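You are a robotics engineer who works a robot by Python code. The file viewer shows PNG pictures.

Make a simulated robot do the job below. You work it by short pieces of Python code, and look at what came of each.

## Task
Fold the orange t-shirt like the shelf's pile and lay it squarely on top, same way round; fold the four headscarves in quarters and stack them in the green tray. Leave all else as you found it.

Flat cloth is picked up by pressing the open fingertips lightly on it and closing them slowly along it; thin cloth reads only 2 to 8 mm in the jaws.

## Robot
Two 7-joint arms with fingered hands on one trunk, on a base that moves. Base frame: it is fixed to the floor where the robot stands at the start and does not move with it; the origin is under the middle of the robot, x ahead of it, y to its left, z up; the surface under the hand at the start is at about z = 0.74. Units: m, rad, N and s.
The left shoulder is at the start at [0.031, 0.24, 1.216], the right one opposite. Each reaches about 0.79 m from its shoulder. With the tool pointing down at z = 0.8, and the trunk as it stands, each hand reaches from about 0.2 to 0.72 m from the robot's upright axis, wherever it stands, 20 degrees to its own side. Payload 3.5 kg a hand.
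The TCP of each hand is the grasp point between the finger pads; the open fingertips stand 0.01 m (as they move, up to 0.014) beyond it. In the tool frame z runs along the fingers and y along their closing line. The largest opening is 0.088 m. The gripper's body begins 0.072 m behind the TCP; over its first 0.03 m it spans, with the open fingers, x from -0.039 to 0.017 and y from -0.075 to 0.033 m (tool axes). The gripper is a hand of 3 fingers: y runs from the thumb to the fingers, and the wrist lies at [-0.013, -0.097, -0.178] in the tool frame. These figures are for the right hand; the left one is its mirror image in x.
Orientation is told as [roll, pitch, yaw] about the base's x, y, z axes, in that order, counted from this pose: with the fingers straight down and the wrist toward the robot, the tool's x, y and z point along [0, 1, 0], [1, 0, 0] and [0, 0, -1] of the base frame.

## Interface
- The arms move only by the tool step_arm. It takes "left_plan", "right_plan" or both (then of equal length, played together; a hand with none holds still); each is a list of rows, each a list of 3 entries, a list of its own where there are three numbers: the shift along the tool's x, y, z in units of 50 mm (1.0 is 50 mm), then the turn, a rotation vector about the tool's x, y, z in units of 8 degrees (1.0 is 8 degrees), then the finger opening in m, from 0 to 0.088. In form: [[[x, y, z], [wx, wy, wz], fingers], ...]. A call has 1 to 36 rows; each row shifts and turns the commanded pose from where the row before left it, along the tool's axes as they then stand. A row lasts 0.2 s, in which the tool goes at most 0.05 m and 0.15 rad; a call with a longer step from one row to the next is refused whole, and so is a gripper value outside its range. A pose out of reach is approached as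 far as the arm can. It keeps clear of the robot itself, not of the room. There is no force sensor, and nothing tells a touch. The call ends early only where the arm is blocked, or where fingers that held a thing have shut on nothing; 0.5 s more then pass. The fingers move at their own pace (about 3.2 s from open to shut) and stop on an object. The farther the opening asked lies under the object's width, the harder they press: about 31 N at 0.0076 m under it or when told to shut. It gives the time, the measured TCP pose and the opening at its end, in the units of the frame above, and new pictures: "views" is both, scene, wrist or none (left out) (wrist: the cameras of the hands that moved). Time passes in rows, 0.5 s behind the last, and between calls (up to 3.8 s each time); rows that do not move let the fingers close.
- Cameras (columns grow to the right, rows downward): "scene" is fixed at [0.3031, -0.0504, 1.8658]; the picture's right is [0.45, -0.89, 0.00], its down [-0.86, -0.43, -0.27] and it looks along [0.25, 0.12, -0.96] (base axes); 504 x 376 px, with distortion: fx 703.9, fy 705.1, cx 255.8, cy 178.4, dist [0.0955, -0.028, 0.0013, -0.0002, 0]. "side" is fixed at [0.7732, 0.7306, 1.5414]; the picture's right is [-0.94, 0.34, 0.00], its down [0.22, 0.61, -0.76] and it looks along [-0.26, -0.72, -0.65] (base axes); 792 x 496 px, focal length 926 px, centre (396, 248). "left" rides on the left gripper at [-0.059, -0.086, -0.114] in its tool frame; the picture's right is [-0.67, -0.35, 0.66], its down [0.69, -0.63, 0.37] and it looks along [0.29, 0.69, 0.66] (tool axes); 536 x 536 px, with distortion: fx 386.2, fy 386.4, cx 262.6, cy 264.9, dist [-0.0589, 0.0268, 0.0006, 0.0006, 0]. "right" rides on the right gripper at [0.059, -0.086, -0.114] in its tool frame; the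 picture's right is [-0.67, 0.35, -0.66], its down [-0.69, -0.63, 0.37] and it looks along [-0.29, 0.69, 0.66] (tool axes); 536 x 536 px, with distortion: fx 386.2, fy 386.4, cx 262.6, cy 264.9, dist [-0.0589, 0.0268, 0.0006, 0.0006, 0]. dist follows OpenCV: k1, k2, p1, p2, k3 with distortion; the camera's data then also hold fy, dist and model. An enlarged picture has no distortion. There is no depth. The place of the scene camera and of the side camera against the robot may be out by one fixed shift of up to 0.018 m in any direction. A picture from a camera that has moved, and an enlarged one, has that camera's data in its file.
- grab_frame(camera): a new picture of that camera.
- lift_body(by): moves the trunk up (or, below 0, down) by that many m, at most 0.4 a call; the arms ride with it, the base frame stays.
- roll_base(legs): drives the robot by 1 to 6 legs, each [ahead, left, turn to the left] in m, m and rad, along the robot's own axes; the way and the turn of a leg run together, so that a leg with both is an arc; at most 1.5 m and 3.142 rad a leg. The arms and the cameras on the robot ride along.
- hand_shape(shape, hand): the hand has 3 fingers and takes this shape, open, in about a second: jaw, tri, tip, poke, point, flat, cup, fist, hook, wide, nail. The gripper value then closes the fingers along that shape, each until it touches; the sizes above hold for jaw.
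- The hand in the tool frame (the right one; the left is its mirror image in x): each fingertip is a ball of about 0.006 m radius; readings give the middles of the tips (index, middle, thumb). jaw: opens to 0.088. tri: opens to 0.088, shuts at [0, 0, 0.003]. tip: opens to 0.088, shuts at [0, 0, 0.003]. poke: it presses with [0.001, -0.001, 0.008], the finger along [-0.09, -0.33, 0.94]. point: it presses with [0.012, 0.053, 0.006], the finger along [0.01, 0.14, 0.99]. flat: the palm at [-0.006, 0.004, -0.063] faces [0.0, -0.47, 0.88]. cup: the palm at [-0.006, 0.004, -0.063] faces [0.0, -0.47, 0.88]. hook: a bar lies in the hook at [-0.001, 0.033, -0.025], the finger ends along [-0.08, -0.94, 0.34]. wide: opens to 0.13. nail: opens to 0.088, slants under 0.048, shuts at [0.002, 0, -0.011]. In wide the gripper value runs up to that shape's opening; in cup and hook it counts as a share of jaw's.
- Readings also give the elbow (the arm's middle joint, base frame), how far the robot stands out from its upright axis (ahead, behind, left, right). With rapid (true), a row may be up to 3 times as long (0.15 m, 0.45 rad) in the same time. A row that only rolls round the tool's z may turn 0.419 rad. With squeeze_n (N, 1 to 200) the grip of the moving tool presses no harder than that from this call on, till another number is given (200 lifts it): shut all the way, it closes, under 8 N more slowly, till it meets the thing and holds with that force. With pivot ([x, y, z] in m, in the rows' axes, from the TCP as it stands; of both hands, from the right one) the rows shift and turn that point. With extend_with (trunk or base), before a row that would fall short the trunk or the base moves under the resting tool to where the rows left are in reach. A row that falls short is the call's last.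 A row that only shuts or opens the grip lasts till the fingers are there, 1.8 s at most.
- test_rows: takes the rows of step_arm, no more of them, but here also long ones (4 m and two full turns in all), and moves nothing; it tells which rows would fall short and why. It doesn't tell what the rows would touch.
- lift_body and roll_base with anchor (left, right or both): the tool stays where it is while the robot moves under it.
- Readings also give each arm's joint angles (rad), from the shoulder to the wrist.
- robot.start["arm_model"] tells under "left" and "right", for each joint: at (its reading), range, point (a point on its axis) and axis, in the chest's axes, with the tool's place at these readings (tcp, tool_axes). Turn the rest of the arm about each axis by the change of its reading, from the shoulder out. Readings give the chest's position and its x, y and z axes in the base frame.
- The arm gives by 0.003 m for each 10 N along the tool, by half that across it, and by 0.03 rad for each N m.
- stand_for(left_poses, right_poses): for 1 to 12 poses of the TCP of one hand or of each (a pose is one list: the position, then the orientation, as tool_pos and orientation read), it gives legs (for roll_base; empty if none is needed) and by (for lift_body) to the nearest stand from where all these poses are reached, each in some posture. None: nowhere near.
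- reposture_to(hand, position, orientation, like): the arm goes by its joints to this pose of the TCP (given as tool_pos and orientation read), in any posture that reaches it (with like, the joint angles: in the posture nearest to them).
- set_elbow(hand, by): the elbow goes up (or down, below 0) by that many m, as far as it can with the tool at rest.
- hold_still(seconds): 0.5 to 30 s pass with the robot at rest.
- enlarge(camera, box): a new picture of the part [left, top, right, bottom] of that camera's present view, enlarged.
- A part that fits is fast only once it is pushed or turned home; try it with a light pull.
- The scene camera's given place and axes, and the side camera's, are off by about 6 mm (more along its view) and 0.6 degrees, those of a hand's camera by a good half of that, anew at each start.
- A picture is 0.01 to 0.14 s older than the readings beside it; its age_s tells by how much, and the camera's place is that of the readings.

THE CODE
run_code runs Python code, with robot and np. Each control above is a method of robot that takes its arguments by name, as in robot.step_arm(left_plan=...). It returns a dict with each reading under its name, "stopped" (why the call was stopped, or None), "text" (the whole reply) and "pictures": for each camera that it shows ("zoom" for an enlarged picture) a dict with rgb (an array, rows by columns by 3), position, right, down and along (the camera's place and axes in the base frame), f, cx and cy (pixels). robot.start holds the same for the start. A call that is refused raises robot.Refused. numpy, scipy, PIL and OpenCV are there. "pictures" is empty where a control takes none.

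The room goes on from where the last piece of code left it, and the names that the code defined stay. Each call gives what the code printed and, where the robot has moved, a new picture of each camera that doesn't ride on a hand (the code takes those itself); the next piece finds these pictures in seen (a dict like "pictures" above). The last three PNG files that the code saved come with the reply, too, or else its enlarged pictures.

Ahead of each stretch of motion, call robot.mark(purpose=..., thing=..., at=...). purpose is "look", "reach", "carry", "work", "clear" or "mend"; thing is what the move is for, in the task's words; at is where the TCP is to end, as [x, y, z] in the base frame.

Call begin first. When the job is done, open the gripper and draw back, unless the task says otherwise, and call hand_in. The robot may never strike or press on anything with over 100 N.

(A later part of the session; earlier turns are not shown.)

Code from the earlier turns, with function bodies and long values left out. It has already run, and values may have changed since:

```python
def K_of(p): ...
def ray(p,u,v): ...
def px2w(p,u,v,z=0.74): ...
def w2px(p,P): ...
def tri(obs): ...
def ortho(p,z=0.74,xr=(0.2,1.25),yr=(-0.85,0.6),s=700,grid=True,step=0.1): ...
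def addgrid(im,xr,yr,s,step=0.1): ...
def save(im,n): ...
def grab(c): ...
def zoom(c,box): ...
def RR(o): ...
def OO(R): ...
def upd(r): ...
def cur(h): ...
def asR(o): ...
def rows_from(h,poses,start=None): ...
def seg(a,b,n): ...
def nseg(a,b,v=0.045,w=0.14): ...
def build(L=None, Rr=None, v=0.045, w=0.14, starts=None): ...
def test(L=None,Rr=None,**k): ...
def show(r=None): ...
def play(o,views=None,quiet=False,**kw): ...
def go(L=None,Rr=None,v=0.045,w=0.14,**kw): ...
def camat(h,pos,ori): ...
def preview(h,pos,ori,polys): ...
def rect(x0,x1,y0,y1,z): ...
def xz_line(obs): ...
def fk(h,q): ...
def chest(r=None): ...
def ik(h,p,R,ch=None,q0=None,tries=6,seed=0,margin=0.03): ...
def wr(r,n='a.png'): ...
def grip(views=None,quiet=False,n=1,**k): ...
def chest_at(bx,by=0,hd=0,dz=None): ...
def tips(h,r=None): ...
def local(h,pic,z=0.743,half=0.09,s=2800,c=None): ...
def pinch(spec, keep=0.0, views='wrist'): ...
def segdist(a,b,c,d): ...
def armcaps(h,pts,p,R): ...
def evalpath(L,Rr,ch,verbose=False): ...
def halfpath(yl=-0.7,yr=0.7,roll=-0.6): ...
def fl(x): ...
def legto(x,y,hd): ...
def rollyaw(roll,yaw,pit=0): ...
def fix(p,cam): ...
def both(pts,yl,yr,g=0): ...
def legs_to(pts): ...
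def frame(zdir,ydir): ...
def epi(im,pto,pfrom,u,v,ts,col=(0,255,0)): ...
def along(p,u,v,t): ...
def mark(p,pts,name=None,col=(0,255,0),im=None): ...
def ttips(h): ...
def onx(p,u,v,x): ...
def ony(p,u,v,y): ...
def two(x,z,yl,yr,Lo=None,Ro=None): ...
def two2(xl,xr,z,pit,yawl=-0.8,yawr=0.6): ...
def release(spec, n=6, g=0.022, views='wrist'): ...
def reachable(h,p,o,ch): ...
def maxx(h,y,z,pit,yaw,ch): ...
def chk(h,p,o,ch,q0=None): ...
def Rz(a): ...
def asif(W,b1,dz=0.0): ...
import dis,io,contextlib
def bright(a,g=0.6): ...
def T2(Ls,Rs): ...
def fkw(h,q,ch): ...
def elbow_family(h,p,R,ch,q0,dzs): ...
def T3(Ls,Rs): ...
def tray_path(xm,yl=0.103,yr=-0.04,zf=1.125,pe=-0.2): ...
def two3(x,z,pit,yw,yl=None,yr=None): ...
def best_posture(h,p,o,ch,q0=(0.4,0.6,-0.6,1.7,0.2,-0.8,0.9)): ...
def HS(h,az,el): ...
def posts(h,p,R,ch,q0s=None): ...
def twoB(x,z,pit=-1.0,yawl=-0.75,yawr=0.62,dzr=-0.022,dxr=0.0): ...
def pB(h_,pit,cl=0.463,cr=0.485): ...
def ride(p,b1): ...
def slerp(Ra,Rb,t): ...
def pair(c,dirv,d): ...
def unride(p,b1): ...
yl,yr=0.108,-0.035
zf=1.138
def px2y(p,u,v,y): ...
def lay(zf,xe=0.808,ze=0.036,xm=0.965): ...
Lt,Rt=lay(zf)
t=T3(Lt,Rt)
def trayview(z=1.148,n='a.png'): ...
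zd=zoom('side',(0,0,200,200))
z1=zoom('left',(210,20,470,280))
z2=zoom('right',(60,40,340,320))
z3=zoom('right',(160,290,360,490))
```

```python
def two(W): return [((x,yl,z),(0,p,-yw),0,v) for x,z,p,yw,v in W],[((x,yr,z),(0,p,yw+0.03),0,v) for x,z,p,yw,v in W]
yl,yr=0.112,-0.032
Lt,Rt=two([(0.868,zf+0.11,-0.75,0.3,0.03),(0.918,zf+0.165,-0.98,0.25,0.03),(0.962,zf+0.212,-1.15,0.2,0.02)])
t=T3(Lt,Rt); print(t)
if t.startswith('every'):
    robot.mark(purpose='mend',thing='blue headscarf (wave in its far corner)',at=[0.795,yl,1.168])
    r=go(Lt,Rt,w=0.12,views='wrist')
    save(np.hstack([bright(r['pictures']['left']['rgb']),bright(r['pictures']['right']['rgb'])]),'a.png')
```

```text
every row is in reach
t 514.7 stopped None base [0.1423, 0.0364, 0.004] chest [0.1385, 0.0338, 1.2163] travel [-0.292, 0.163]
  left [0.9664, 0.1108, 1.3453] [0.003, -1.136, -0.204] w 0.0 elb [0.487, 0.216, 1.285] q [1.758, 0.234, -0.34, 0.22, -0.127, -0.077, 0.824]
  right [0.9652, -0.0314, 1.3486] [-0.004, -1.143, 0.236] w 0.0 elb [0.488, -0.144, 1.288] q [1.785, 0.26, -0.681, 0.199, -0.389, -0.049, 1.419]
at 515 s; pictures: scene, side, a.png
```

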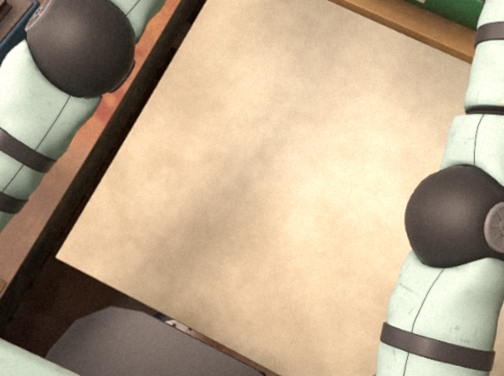

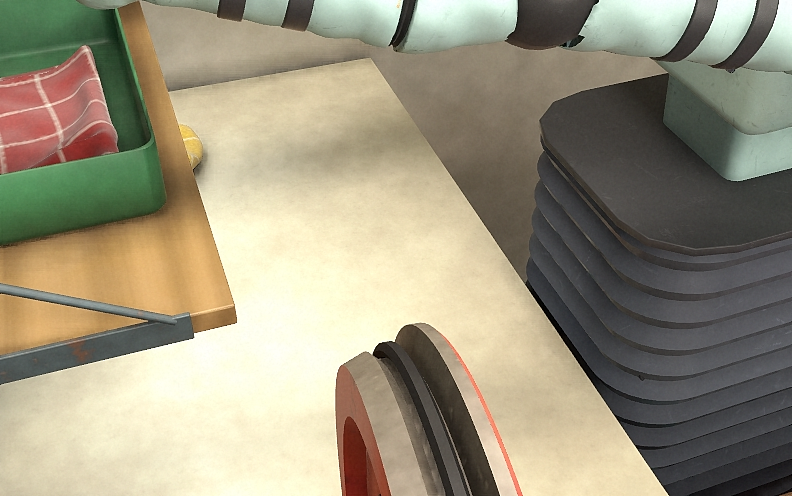

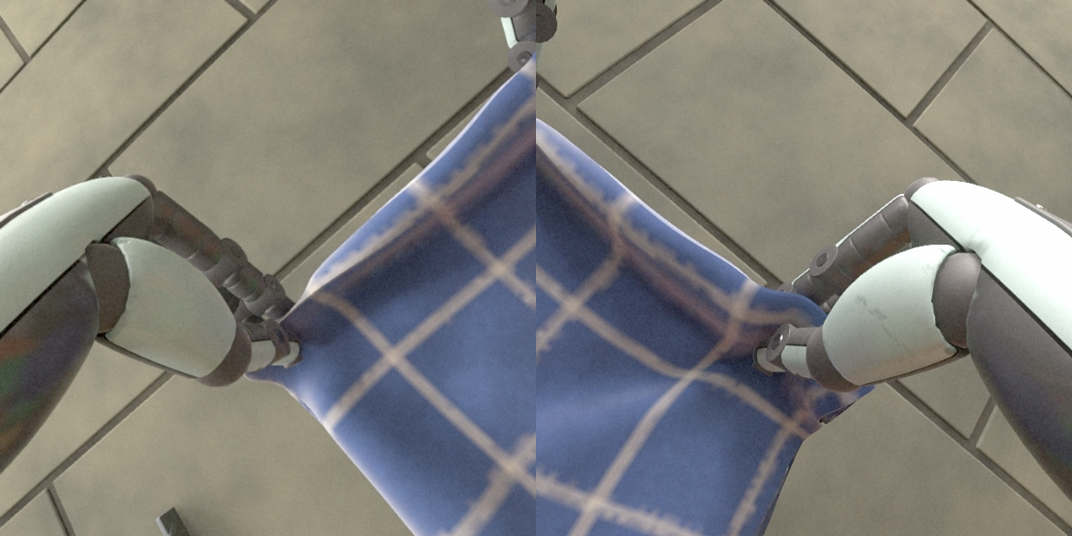

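```python
Lt,Rt=two([(0.944,1.322,-1.10,0.21,0.033),(0.915,1.29,-0.98,0.25,0.025),(0.865,1.237,-0.72,0.3,0.025),(0.825,1.195,-0.35,0.4,0.02),(0.80,1.168,-0.15,0.45,0.015)])
t=T3(Lt,Rt); print(t)
if t.startswith('every'):
    robot.mark(purpose='carry',thing='blue headscarf onto the red one in the tray',at=[0.80,yl,1.168])
    r=go(Lt,Rt,w=0.12)
```

```text
every row is in reach
t 520.2 stopped None base [0.1423, 0.0364, 0.004] chest [0.1381, 0.0338, 1.2157] travel [-0.292, 0.163]
  left [0.7979, 0.1114, 1.1703] [-0.003, -0.159, -0.45] w 0.0 elb [0.485, 0.347, 1.22] q [1.457, 0.621, -0.73, 1.229, 1.468, -1.473, 0.768]
  right [0.7978, -0.0308, 1.1686] [0.007, -0.152, 0.477] w 0.0 elb [0.471, -0.286, 1.324] q [1.841, 0.787, -1.506, 1.223, 1.838, -0.955, 0.702]
at 520 s; pictures: scene, side
```

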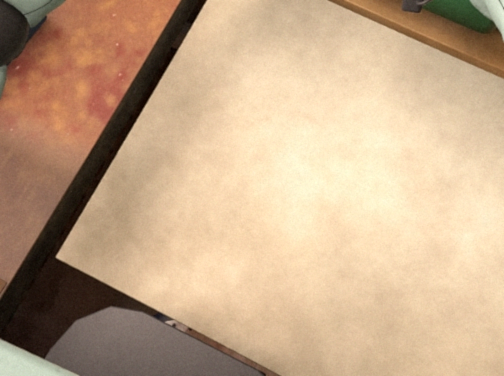

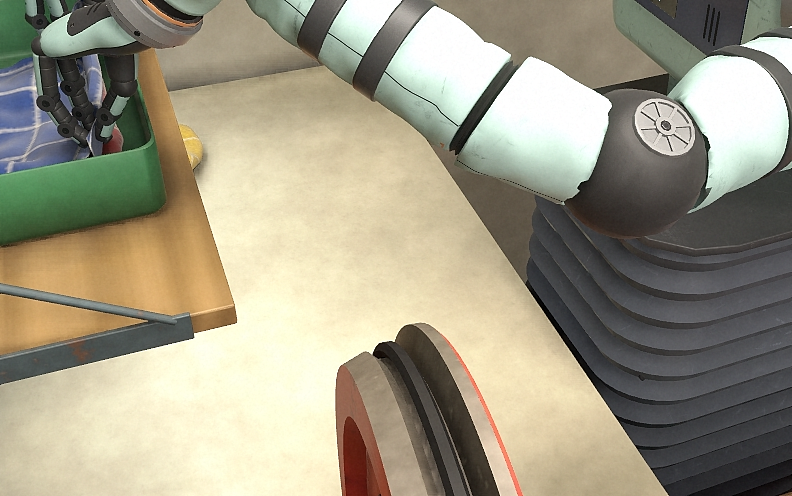

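```python
pl,pr=trayview(1.146)
save(np.hstack([pl['rgb'],pr['rgb']]),'b.png')
zd=zoom('side',(0,0,200,200)); save(zd['rgb'],'c.png')
```

```text
at 520 s; pictures: a.png, b.png, c.png
```

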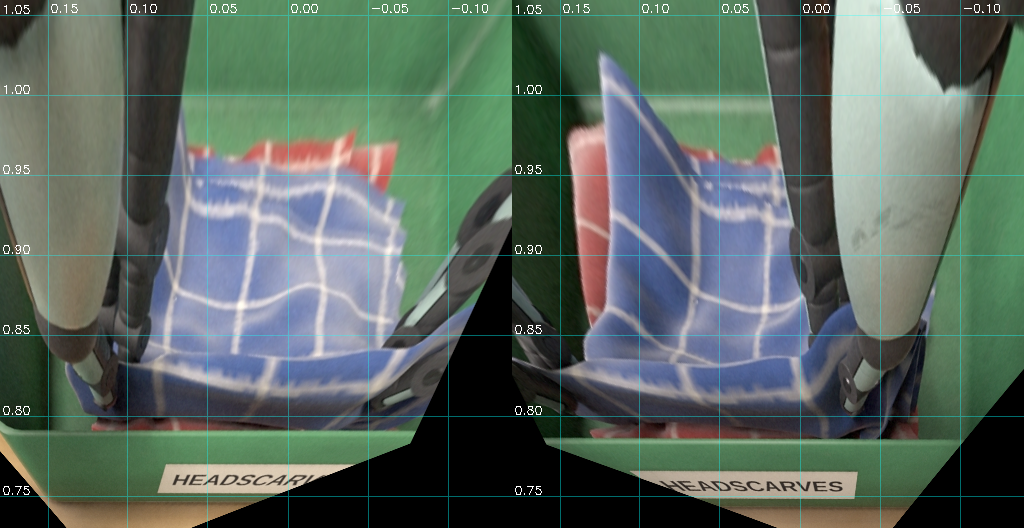

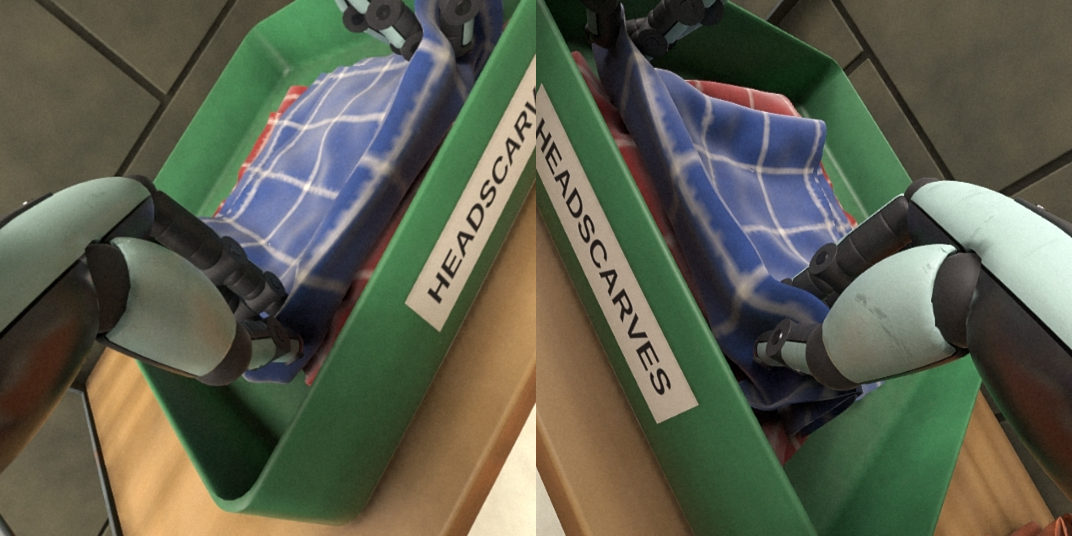

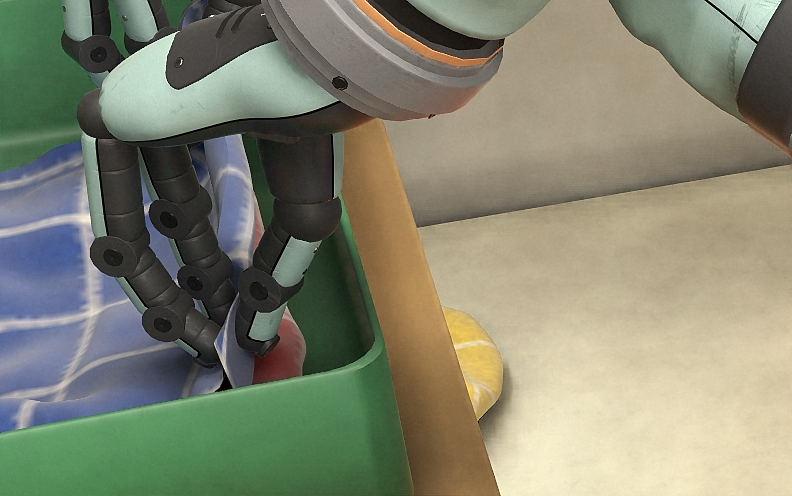

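```python
z1=zoom('left',(200,20,470,290)); z2=zoom('right',(80,40,350,310))
save(z1['rgb'],'a.png'); save(z2['rgb'],'b.png')
```

```text
at 520 s; pictures: a.png, b.png
```

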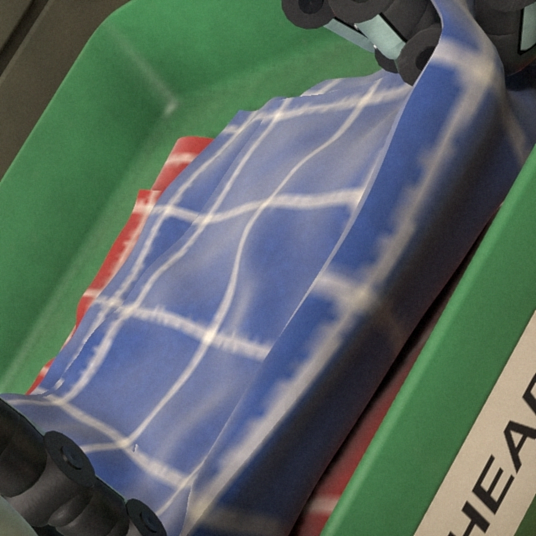

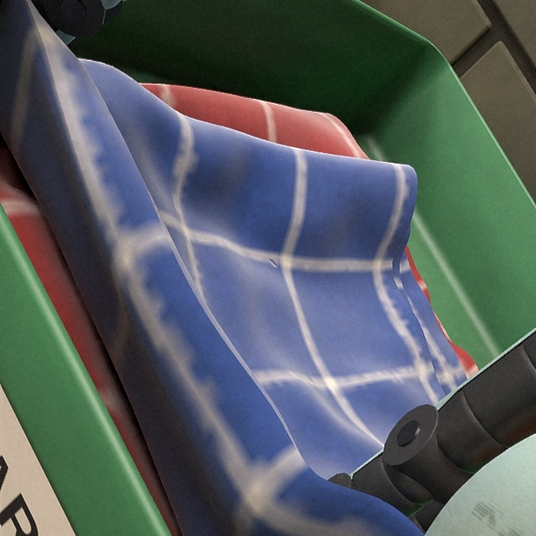

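```python
for nm,a,b in (('y1 s.15',(128,443),(288,262)),('y1 s.2',(63,402),(381,263)),('y2 s.15',(209,338),(331,383)),('y2 s.2',(120,312),(422,372)),('y2 bottom hem',(104,303),(457,374)),('y1 s.10',(190,478),(183,232)),('crest y2',(357,297),(123,250))):
    P,e=tri([(z1,*a),(z2,*b)]);print(nm,P.round(3),e.round(4))
```

```text
y1 s.15 [0.887 0.069 1.141] [0.0004 0.0004]
y1 s.2 [0.93  0.063 1.149] [0.0013 0.0013]
y2 s.15 [0.881 0.025 1.137] [0.0004 0.0004]
y2 s.2 [0.935 0.02  1.142] [0.0018 0.0018]
y2 bottom hem [0.955 0.015 1.143] [0.0001 0.0001]
y1 s.10 [0.839 0.075 1.147] [0.0006 0.0006]
crest y2 [0.777 0.041 1.181] [0.0008 0.0008]
at 520 s; pictures: none, as the robot has not moved
```

```python
def simchain(rows,x0,L=0.188,N=11,kb=0.02,damp=1.0,mu=0.5,tau=0.1,zg=1.14,T_extra=1.0,off=0.0):
    dt=0.001;l=L/N
    P=np.array([[x0[0],x0[1]-i*l] for i in range(N+1)],float);V=np.zeros_like(P)
    pts=np.vstack([x0,rows]);tt=np.arange(len(pts))*0.2;h1=np.array(x0,float);h2=h1.copy();log=[]
    EI=9.81*kb**3
    for k in range(int((tt[-1]+T_extra)/dt)):
        t=k*dt;aim=np.array([np.interp(t,tt,pts[:,0]),np.interp(t,tt,pts[:,1])]);h1+=(aim-h1)*dt/tau;h2+=(h1-h2)*dt/tau
        c=P[:-2]-2*P[1:-1]+P[2:];F=np.zeros_like(P);F[:-2]-=c;F[1:-1]+=2*c;F[2:]-=c
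        V+=dt*(F*EI/l**4+[0,-9.81]-damp*V);Q=P+V*dt;Q[0]=h2
        pen=np.zeros(N+1)
        for it in range(12):
            for par in (0,1):
                i=np.arange(par,N,2);d=Q[i+1]-Q[i];n=np.linalg.norm(d,axis=1,keepdims=True);e=(n-l)*d/n
                w0=np.where(i==0,0,0.5)[:,None];Q[i]+=e*w0;Q[i+1]-=e*(1-w0)
            p=np.maximum(zg-Q[:,1],0);pen+=p;Q[:,1]+=p
        dx=Q[:,0]-P[:,0];Q[:,0]-=np.clip(dx,-mu*pen,mu*pen)
        V=(Q-P)/dt;P=Q
        if k%100==0: log.append(P.copy())
    return P,log
base=[(0.966,1.346)]
old=[(0.944,1.322),(0.93,1.306),(0.915,1.29),(0.898,1.272),(0.882,1.255),(0.865,1.237),(0.852,1.223),(0.838,1.209),(0.825,1.195),(0.817,1.186),(0.808,1.177),(0.80,1.168)]
P,_=simchain(old,base[0]);print('old',P[-1].round(3))
def flickrows(x0=0.864,za=1.365,xe=0.83):
    return (x0,za+0.005),[(x0+0.048,za+0.003),(x0+0.096,za),(0.962,za-0.045),(0.95,1.285),(0.925,1.26),(0.90,1.235),(0.875,1.21),(0.85,1.187),(xe,1.168)]
for za in (1.345,1.355,1.365,1.38):
    s,rw=flickrows(za=za)
    print(za,[ (simchain(rw,s,damp=d,tau=ta,kb=kb)[0][-1,0]).round(3) for d,ta,kb in ((1,0.1,0.02),(3,0.1,0.02),(1,0.05,0.02),(2,0.08,0.035))])
```

```text
old [0.959 1.14 ]
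1.345 [np.float64(0.942), np.float64(0.942), np.float64(0.976), np.float64(0.996)]
1.355 [np.float64(0.988), np.float64(0.942), np.float64(1.004), np.float64(0.981)]
1.365 [np.float64(0.989), np.float64(0.992), np.float64(1.005), np.float64(0.997)]
1.38 [np.float64(0.985), np.float64(0.98), np.float64(0.998), np.float64(0.994)]
at 520 s; pictures: none, as the robot has not moved
```

```python
models=((1,0.1,0.02),(3,0.1,0.02),(1,0.05,0.02),(2,0.08,0.035),(1.5,0.07,0.012))
def fr(x0,za,n,d1,d2):
    xs=np.linspace(x0,0.96,n+1)[1:]
    z1=za-d1;z2=z1-d2
    rw=[(x,za) for x in xs]+[(0.962,z1),(min(0.96,0.95+(z2-1.285)*0.6),z2)]
    x,z=rw[-1];m=int(np.ceil((z-1.168)/0.025));rw+=[(x+(0.825-x)*k/m,z+(1.168-z)*k/m) for k in range(1,m+1)]
    return (x0,za),rw
for args in ((0.864,1.372,2,0.048,0.04),(0.864,1.372,2,0.048,0.048),(0.84,1.372,2,0.048,0.045),(0.82,1.375,2,0.048,0.045),(0.82,1.385,2,0.06,0.045)):
    s,rw=fr(*args)
    for Lx in (0.18,0.195):
        print(args,Lx,[float((simchain(rw,s,L=Lx,damp=d,tau=ta,kb=kb,T_extra=0.5)[0][-1,0]).round(3)) for d,ta,kb in models])
```

```text
(0.864, 1.372, 2, 0.048, 0.04) 0.18 [0.982, 0.979, 0.991, 0.992, 0.982]
(0.864, 1.372, 2, 0.048, 0.04) 0.195 [0.988, 0.977, 1.006, 0.983, 0.976]
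(0.864, 1.372, 2, 0.048, 0.048) 0.18 [0.983, 0.98, 0.996, 0.992, 0.987]
(0.864, 1.372, 2, 0.048, 0.048) 0.195 [0.989, 0.977, 1.008, 1.007, 0.976]
(0.84, 1.372, 2, 0.048, 0.045) 0.18 [0.983, 0.985, 0.993, 0.996, 0.99]
(0.84, 1.372, 2, 0.048, 0.045) 0.195 [0.997, 0.993, 1.012, 0.998, 1.008]
(0.82, 1.375, 2, 0.048, 0.045) 0.18 [0.98, 0.988, 0.987, 0.997, 0.985]
(0.82, 1.375, 2, 0.048, 0.045) 0.195 [1.003, 0.997, 1.01, 1.014, 1.01]
(0.82, 1.385, 2, 0.06, 0.045) 0.18 [0.98, 0.988, 0.988, 0.997, 0.986]
(0.82, 1.385, 2, 0.06, 0.045) 0.195 [1.002, 0.964, 1.012, 1.014, 1.011]
at 520 s; pictures: none, as the robot has not moved
```

```python
yl,yr=0.112,-0.032
def flick(zf,x0=0.846,xm=0.957,xe=0.828):
    za=zf+0.234
    W=[((x0+xm)/2,za,-1.15,0.2),(xm,za,-1.15,0.2),(xm+0.003,za-0.048,-1.12,0.2),(0.947,za-0.093,-1.0,0.23),(0.923,za-0.116,-0.87,0.27),(0.899,za-0.139,-0.73,0.3),(0.875,za-0.161,-0.59,0.33),(0.853,za-0.18,-0.46,0.37),(0.838,za-0.194,-0.36,0.4),(xe,za-0.204,-0.28,0.42)]
    return [(np.array((x,yl,z)),asR((0,p,-yw)),0.0) for x,z,p,yw in W],[(np.array((x,yr,z)),asR((0,p,yw+0.03)),0.0) for x,z,p,yw in W]
Lt,Rt=two([(0.862,zf+0.105,-0.72,0.3,0.03),(0.905,zf+0.165,-0.98,0.25,0.03),(0.90,zf+0.22,-1.15,0.2,0.025),(0.846,zf+0.234,-1.15,0.2,0.014)])
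Lf,Rf=flick(zf)
t=T3(Lt,Rt);t2=T3(Lt[1:]+Lf,Rt[1:]+Rf);print(t,'|',t2); print(evalpath(Lf,Rf,chest()))
if t.startswith('every') and t2.startswith('every'):
    robot.mark(purpose='mend',thing='blue headscarf (lies too near the front wall)',at=[0.828,yl,1.168])
    r=go(Lt,Rt,w=0.12)
```

```text
every row is in reach | every row is in reach
[(np.float64(0.0), np.float64(0.0), np.float64(0.038)), (np.float64(0.0), np.float64(0.0), np.float64(0.038)), (np.float64(0.0), np.float64(0.0), np.float64(0.038)), (np.float64(0.0), np.float64(0.0), np.float64(0.048)), (np.float64(0.0), np.float64(0.0), np.float64(0.06)), (np.float64(0.0), np.float64(0.0), np.float64(0.068)), (np.float64(0.0), np.float64(0.0), np.float64(0.074)), (np.float64(0.0), np.float64(0.0), np.float64(0.08)), (np.float64(0.0), np.float64(0.0), np.float64(0.083)), (np.float64(0.0), np.float64(0.0), np.float64(0.083))]
t 523.9 stopped None base [0.1423, 0.0364, 0.004] chest [0.1371, 0.0337, 1.216] travel [-0.292, 0.163]
  left [0.8464, 0.114, 1.372] [0.009, -1.147, -0.202] w 0.0 elb [0.486, 0.334, 1.191] q [1.372, 0.531, -0.482, 1.415, 0.269, -0.915, 1.075]
  right [0.845, -0.0312, 1.372] [-0.028, -1.15, 0.255] w 0.0 elb [0.475, -0.306, 1.281] q [1.637, 0.799, -1.049, 1.426, 0.279, -0.867, 1.637]
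at 524 s; pictures: scene, side
```

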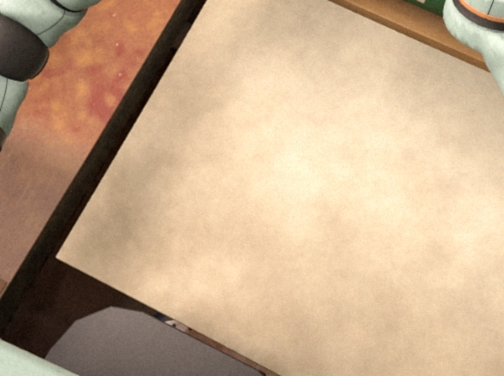

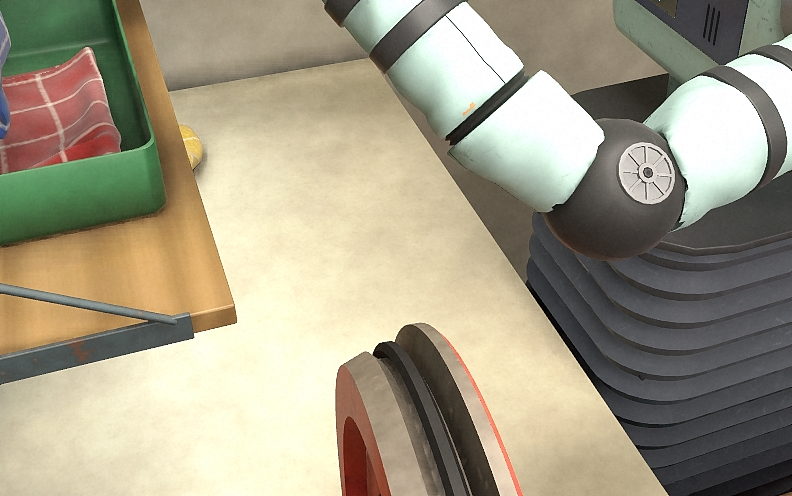

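```python
b=io.StringIO()
tr=robot.test_rows(left_plan=rows_from('left',Lf),right_plan=rows_from('right',Rf)); print(tr['text'][:200])
if tr['text'].startswith('every'):
    robot.mark(purpose='carry',thing='blue headscarf onto the red one in the tray',at=[0.828,yl,1.168])
    r=play({'left':Lf,'right':Rf},rapid=True)
```

```text
every row is in reach
left fingertips at the last pose, as now bent (base frame): [[0.829, 0.108, 1.166], [0.835, 0.123, 1.166], [0.821, 0.119, 1.164]]
right fingertips at the last pose, as now bent (
t 528.9 stopped None base [0.1423, 0.0364, 0.004] chest [0.1381, 0.0336, 1.2166] travel [-0.292, 0.163]
  left [0.8282, 0.1097, 1.1687] [0.007, -0.285, -0.429] w 0.0 elb [0.484, 0.352, 1.23] q [1.487, 0.654, -0.867, 1.185, 1.379, -1.197, 0.723]
  right [0.8291, -0.0313, 1.1684] [0.005, -0.286, 0.456] w 0.0 elb [0.47, -0.275, 1.339] q [1.913, 0.764, -1.721, 1.176, 1.798, -0.651, 0.672]
at 529 s; pictures: scene, side
```

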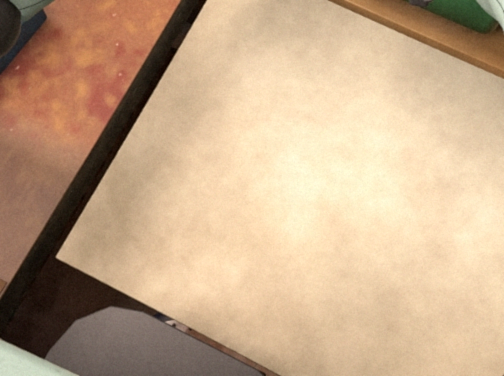

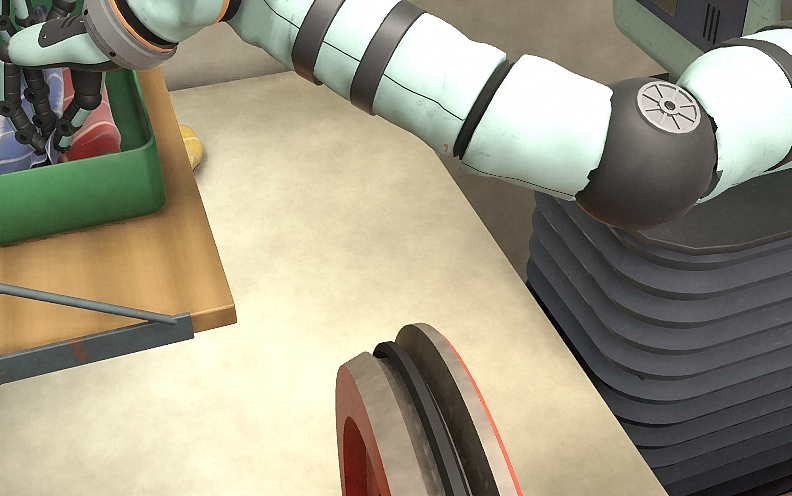

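```python
pl,pr=trayview(1.143)
z1=zoom('left',(200,20,470,290)); z2=zoom('right',(80,40,350,310))
save(np.hstack([z1['rgb'],z2['rgb']]),'b.png')
zd=zoom('side',(0,0,200,200)); save(zd['rgb'],'c.png')
```

```text
at 529 s; pictures: a.png, b.png, c.png
```

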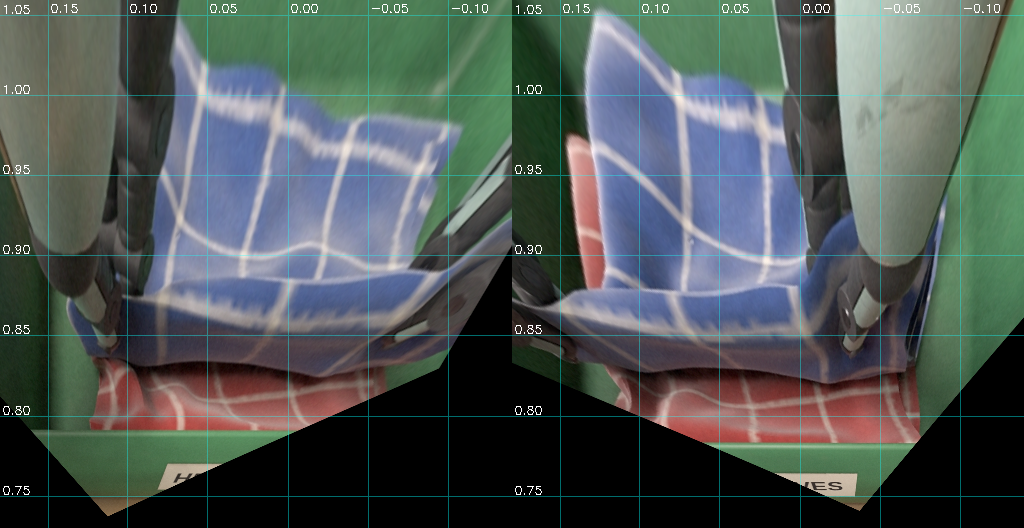

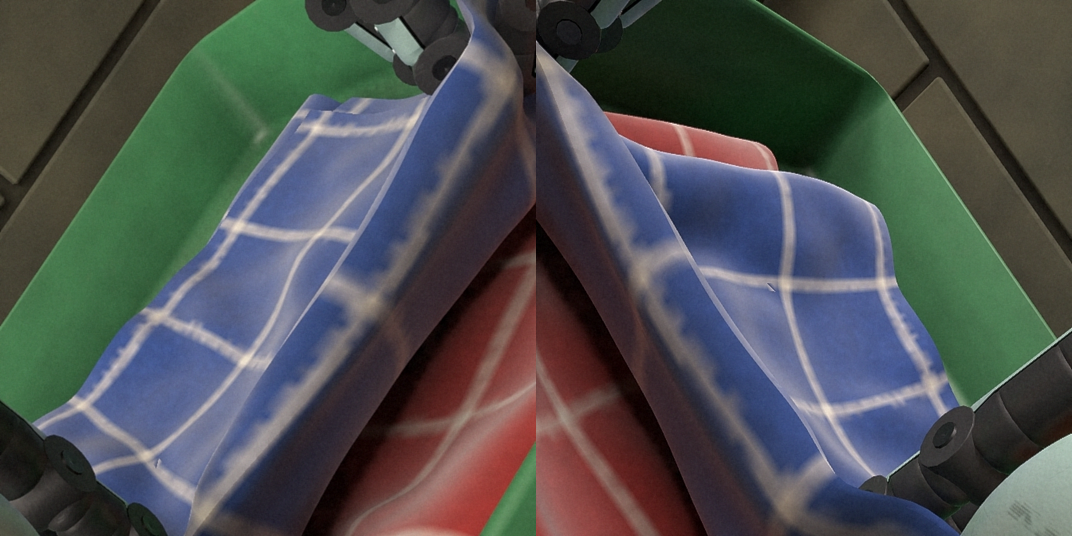

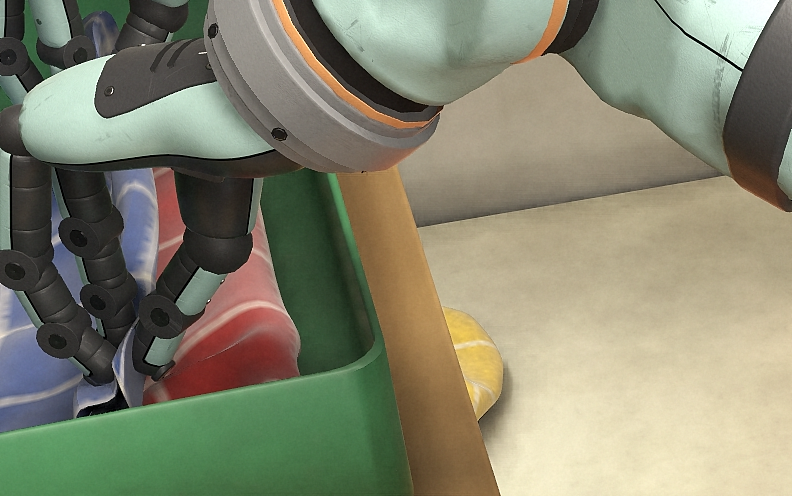

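```python
for nm,a,b in (('y1 s.15',(149,455),(787-536,286)),('y1 s.2',(80,403),(885-536,284)),('y2 s.15',(247,362),(829-536,412)),('y2 s.2',(160,316),(930-536,385)),('crest y2',(372,303),(641-536,272))):
    P,e=tri([(z1,*a),(z2,*b)]);print(nm,P.round(3),e.round(4))
z3=zoom('left',(230,30,400,200)); z4=zoom('left',(200,130,340,270)); save(np.hstack([bright(z3['rgb']),bright(z4['rgb'])]),'a.png')
```

```text
y1 s.15 [0.917 0.068 1.145] [0.0001 0.0001]
y1 s.2 [0.961 0.061 1.159] [0.0006 0.0006]
y2 s.15 [0.912 0.023 1.135] [0.0003 0.0003]
y2 s.2 [0.952 0.018 1.154] [0.0005 0.0005]
crest y2 [0.806 0.039 1.178] [0.0007 0.0007]
at 529 s; pictures: a.png
```

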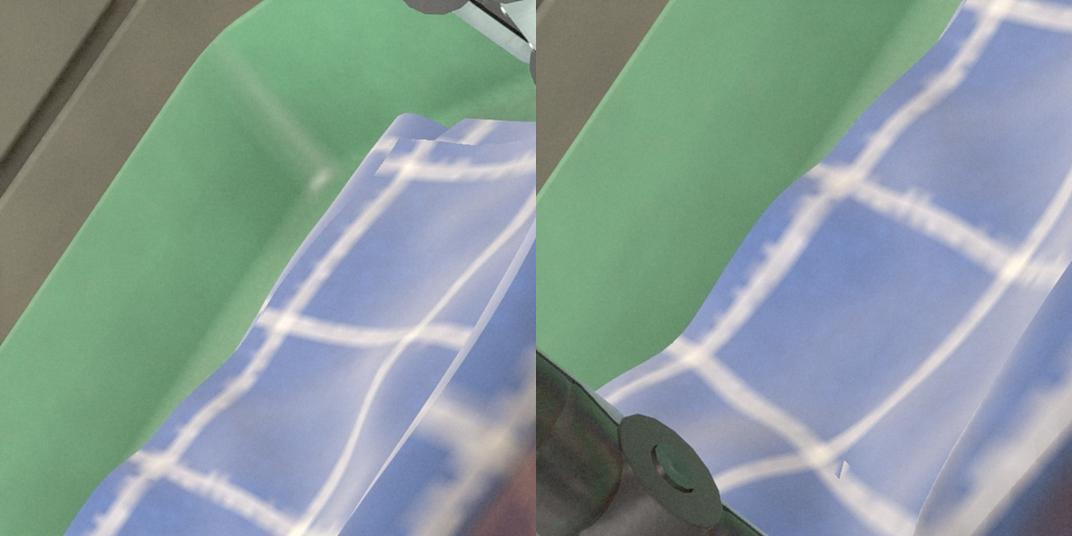

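```python
Lt,Rt=two([(0.813,1.165,-0.22,0.44,0.006)])
r=go(Lt,Rt)
z1=zoom('left',(200,20,470,290)); z2=zoom('right',(80,40,350,310))
save(np.hstack([z1['rgb'],z2['rgb']]),'b.png')
z3=zoom('left',(230,30,400,200)); z4=zoom('left',(200,130,340,270)); save(np.hstack([bright(z3['rgb']),bright(z4['rgb'])]),'a.png')
```

```text
t 530.0 stopped None base [0.1423, 0.0364, 0.004] chest [0.1376, 0.0338, 1.2167] travel [-0.292, 0.163]
  left [0.8132, 0.1116, 1.1653] [-0.009, -0.225, -0.438] w 0.0 elb [0.483, 0.356, 1.232] q [1.489, 0.67, -0.869, 1.215, 1.454, -1.271, 0.744]
  right [0.8134, -0.0307, 1.1647] [-0.002, -0.222, 0.461] w 0.0 elb [0.467, -0.276, 1.344] q [1.93, 0.773, -1.723, 1.211, 1.847, -0.728, 0.686]
at 530 s; pictures: scene, side, b.png, a.png
```

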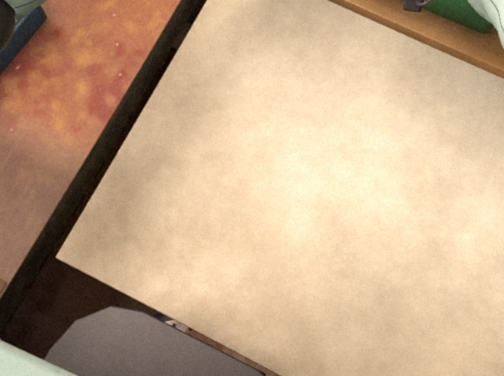

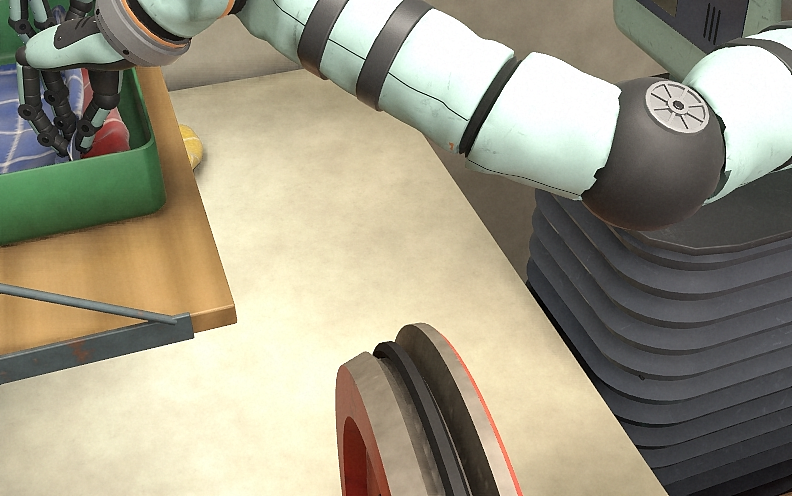

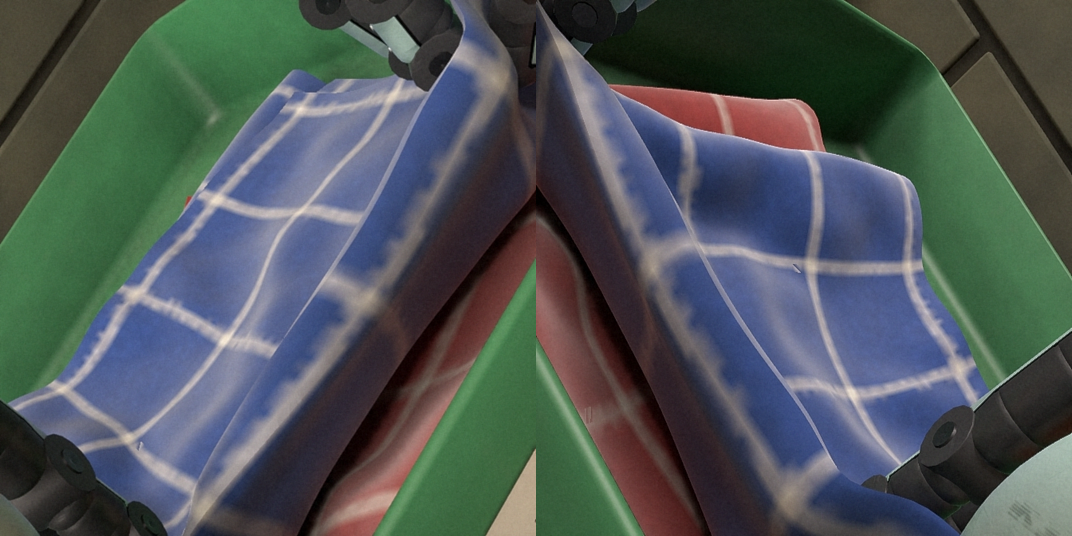

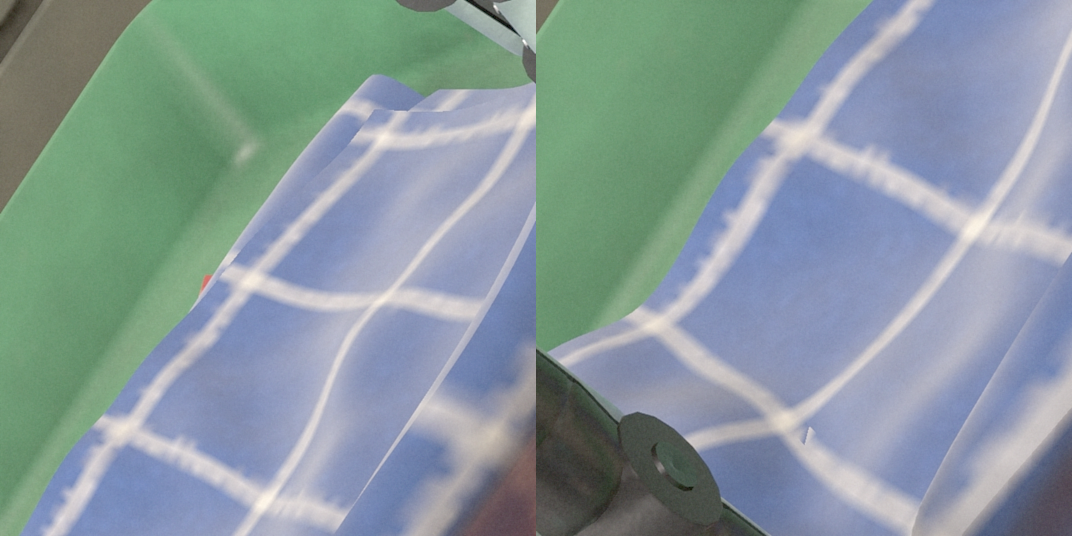

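```python
for nm,a,b in (('y1 s.15',(128,439),(812-536,267)),('y1 s.2',(60,388),(912-536,268)),('y2 s.15',(229,340),(849-536,391)),('y2 s.2',(133,296),(957-536,369))):
    P,e=tri([(z1,*a),(z2,*b)]);print(nm,P.round(3),e.round(4))
z5=zoom('left',(310,40,400,130)); save(bright(z5['rgb'],0.8),'a.png')
for z in (1.14,1.15,1.16): print(z,px2w(z3,375,77,z).round(3),px2w(z3,385,140,z).round(3),px2w(z3,445,100,z).round(3),px2w(z3,205,283,1.135).round(3))
pl,pr=trayview(1.148,'b.png')
```

```text
y1 s.15 [0.903 0.068 1.143] [0.0005 0.0005]
y1 s.2 [0.948 0.06  1.155] [0.0003 0.0003]
y2 s.15 [0.892 0.024 1.137] [0.0004 0.0004]
y2 s.2 [0.94  0.018 1.153] [0.001 0.001]
1.14 [ 0.959 -0.108  1.14 ] [ 0.933 -0.08   1.14 ] [ 0.917 -0.086  1.14 ] [ 0.993 -0.051  1.135]
1.15 [ 0.936 -0.09   1.15 ] [ 0.912 -0.064  1.15 ] [ 0.898 -0.07   1.15 ] [ 0.993 -0.051  1.135]
1.16 [ 0.913 -0.072  1.16 ] [ 0.891 -0.048  1.16 ] [ 0.878 -0.053  1.16 ] [ 0.993 -0.051  1.135]
at 530 s; pictures: a.png, b.png
```

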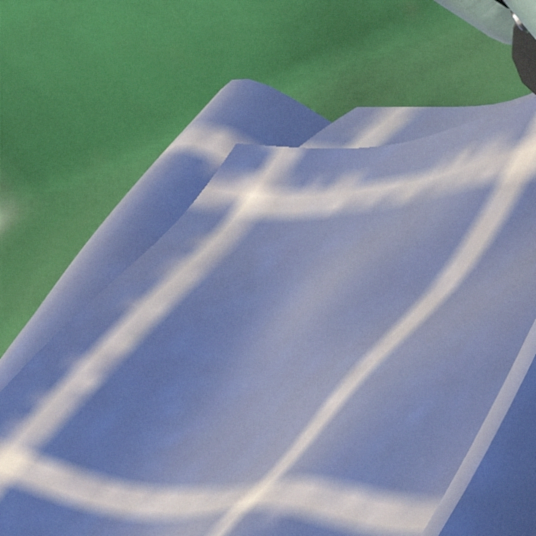

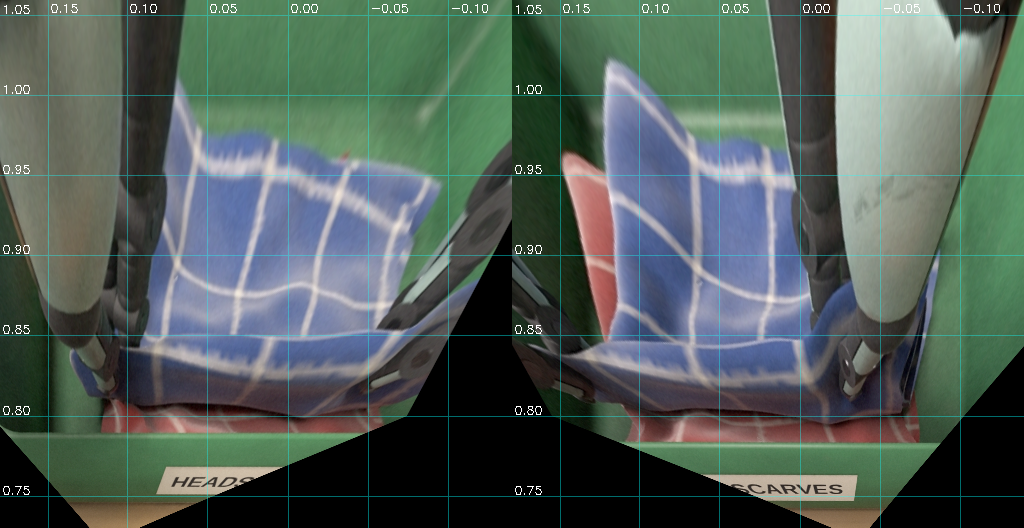

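```python
Lt,Rt=two([(0.872,zf+0.112,-0.75,0.3,0.03),(0.92,zf+0.17,-0.98,0.25,0.03),(0.955,zf+0.222,-1.15,0.2,0.02),(0.967,zf+0.205,-1.15,0.2,0.006)])
t=T3(Lt,Rt); print(t)
if not t.startswith('every'):
    Lt,Rt=two([(0.872,zf+0.112,-0.75,0.3,0.03),(0.92,zf+0.17,-0.98,0.25,0.03),(0.955,zf+0.222,-1.15,0.2,0.02),(0.964,zf+0.208,-1.15,0.2,0.006)]); t=T3(Lt,Rt); print(t)
if t.startswith('every'):
    robot.mark(purpose='mend',thing='blue headscarf (hem rolled under)',at=[0.806,yl,1.168])
    r=go(Lt,Rt,w=0.12,views='wrist')
    save(np.hstack([bright(r['pictures']['left']['rgb']),bright(r['pictures']['right']['rgb'])]),'a.png')
```

```text
left hand would fall short: row 15 (row 15: the arm is stretched; short by 0.006 m and 0.0 rad; the last pose is in reach with the | right hand would fall short: row 15 (row 15: the arm is stretched; short by 0.006 m and 0.0 rad; the last pose is in reach with th
every row is in reach
t 534.0 stopped None base [0.1423, 0.0364, 0.004] chest [0.1384, 0.0339, 1.2157] travel [-0.292, 0.163]
  left [0.9669, 0.1124, 1.3431] [0.023, -1.14, -0.218] w 0.0 elb [0.486, 0.2131, 1.287] q [1.77, 0.23, -0.368, 0.183, -0.351, -0.049, 1.054]
  right [0.9658, -0.0318, 1.3438] [-0.004, -1.14, 0.241] w 0.0 elb [0.489, -0.145, 1.286] q [1.785, 0.271, -0.794, 0.202, -0.543, -0.051, 1.686]
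at 535 s; pictures: scene, side, a.png
```

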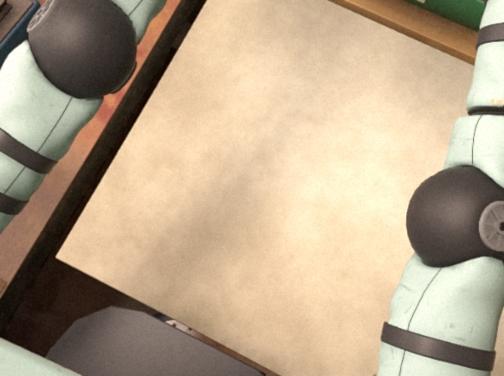

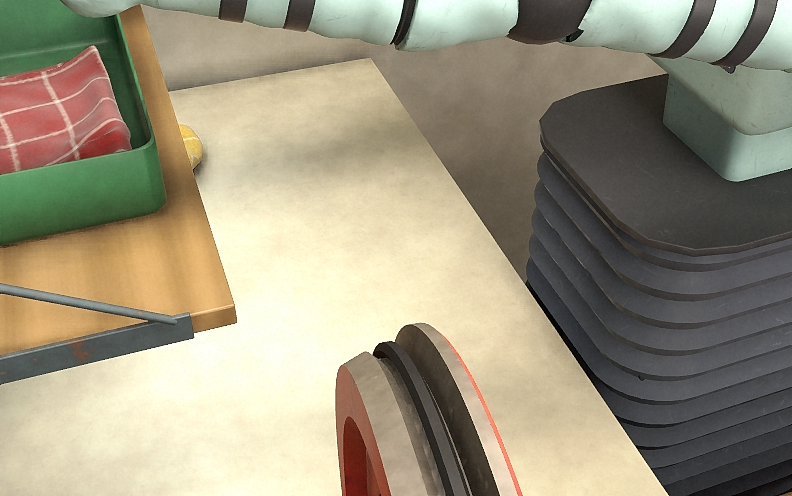

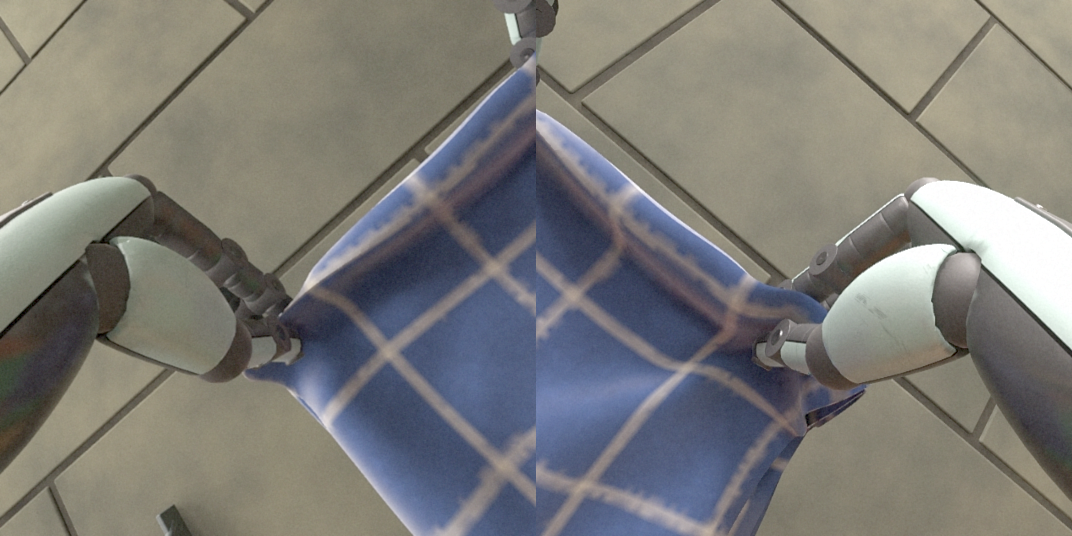

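```python
Lt,Rt=two([(0.945,1.321,-1.10,0.21,0.033),(0.917,1.29,-0.98,0.25,0.025),(0.868,1.237,-0.72,0.3,0.025),(0.83,1.195,-0.36,0.4,0.02),(0.808,1.166,-0.2,0.45,0.012)])
t=T3(Lt,Rt); print(t)
if t.startswith('every'):
    robot.mark(purpose='carry',thing='blue headscarf onto the red one in the tray',at=[0.808,yl,1.166])
    r=go(Lt,Rt,w=0.12)
    pl,pr=trayview(1.143)
    z1=zoom('left',(200,20,470,290)); z2=zoom('right',(80,40,350,310))
    save(np.hstack([z1['rgb'],z2['rgb']]),'b.png')
```

```text
every row is in reach
t 538.6 stopped None base [0.1423, 0.0364, 0.004] chest [0.1382, 0.0338, 1.2152] travel [-0.291, 0.163]
  left [0.8066, 0.1105, 1.167] [-0.007, -0.209, -0.45] w 0.0 elb [0.481, 0.362, 1.245] q [1.538, 0.71, -0.956, 1.237, 1.518, -1.243, 0.756]
  right [0.8077, -0.031, 1.1668] [0.005, -0.206, 0.473] w 0.0 elb [0.469, -0.285, 1.331] q [1.874, 0.791, -1.595, 1.225, 1.815, -0.829, 0.695]
at 539 s; pictures: scene, side, a.png, b.png
```

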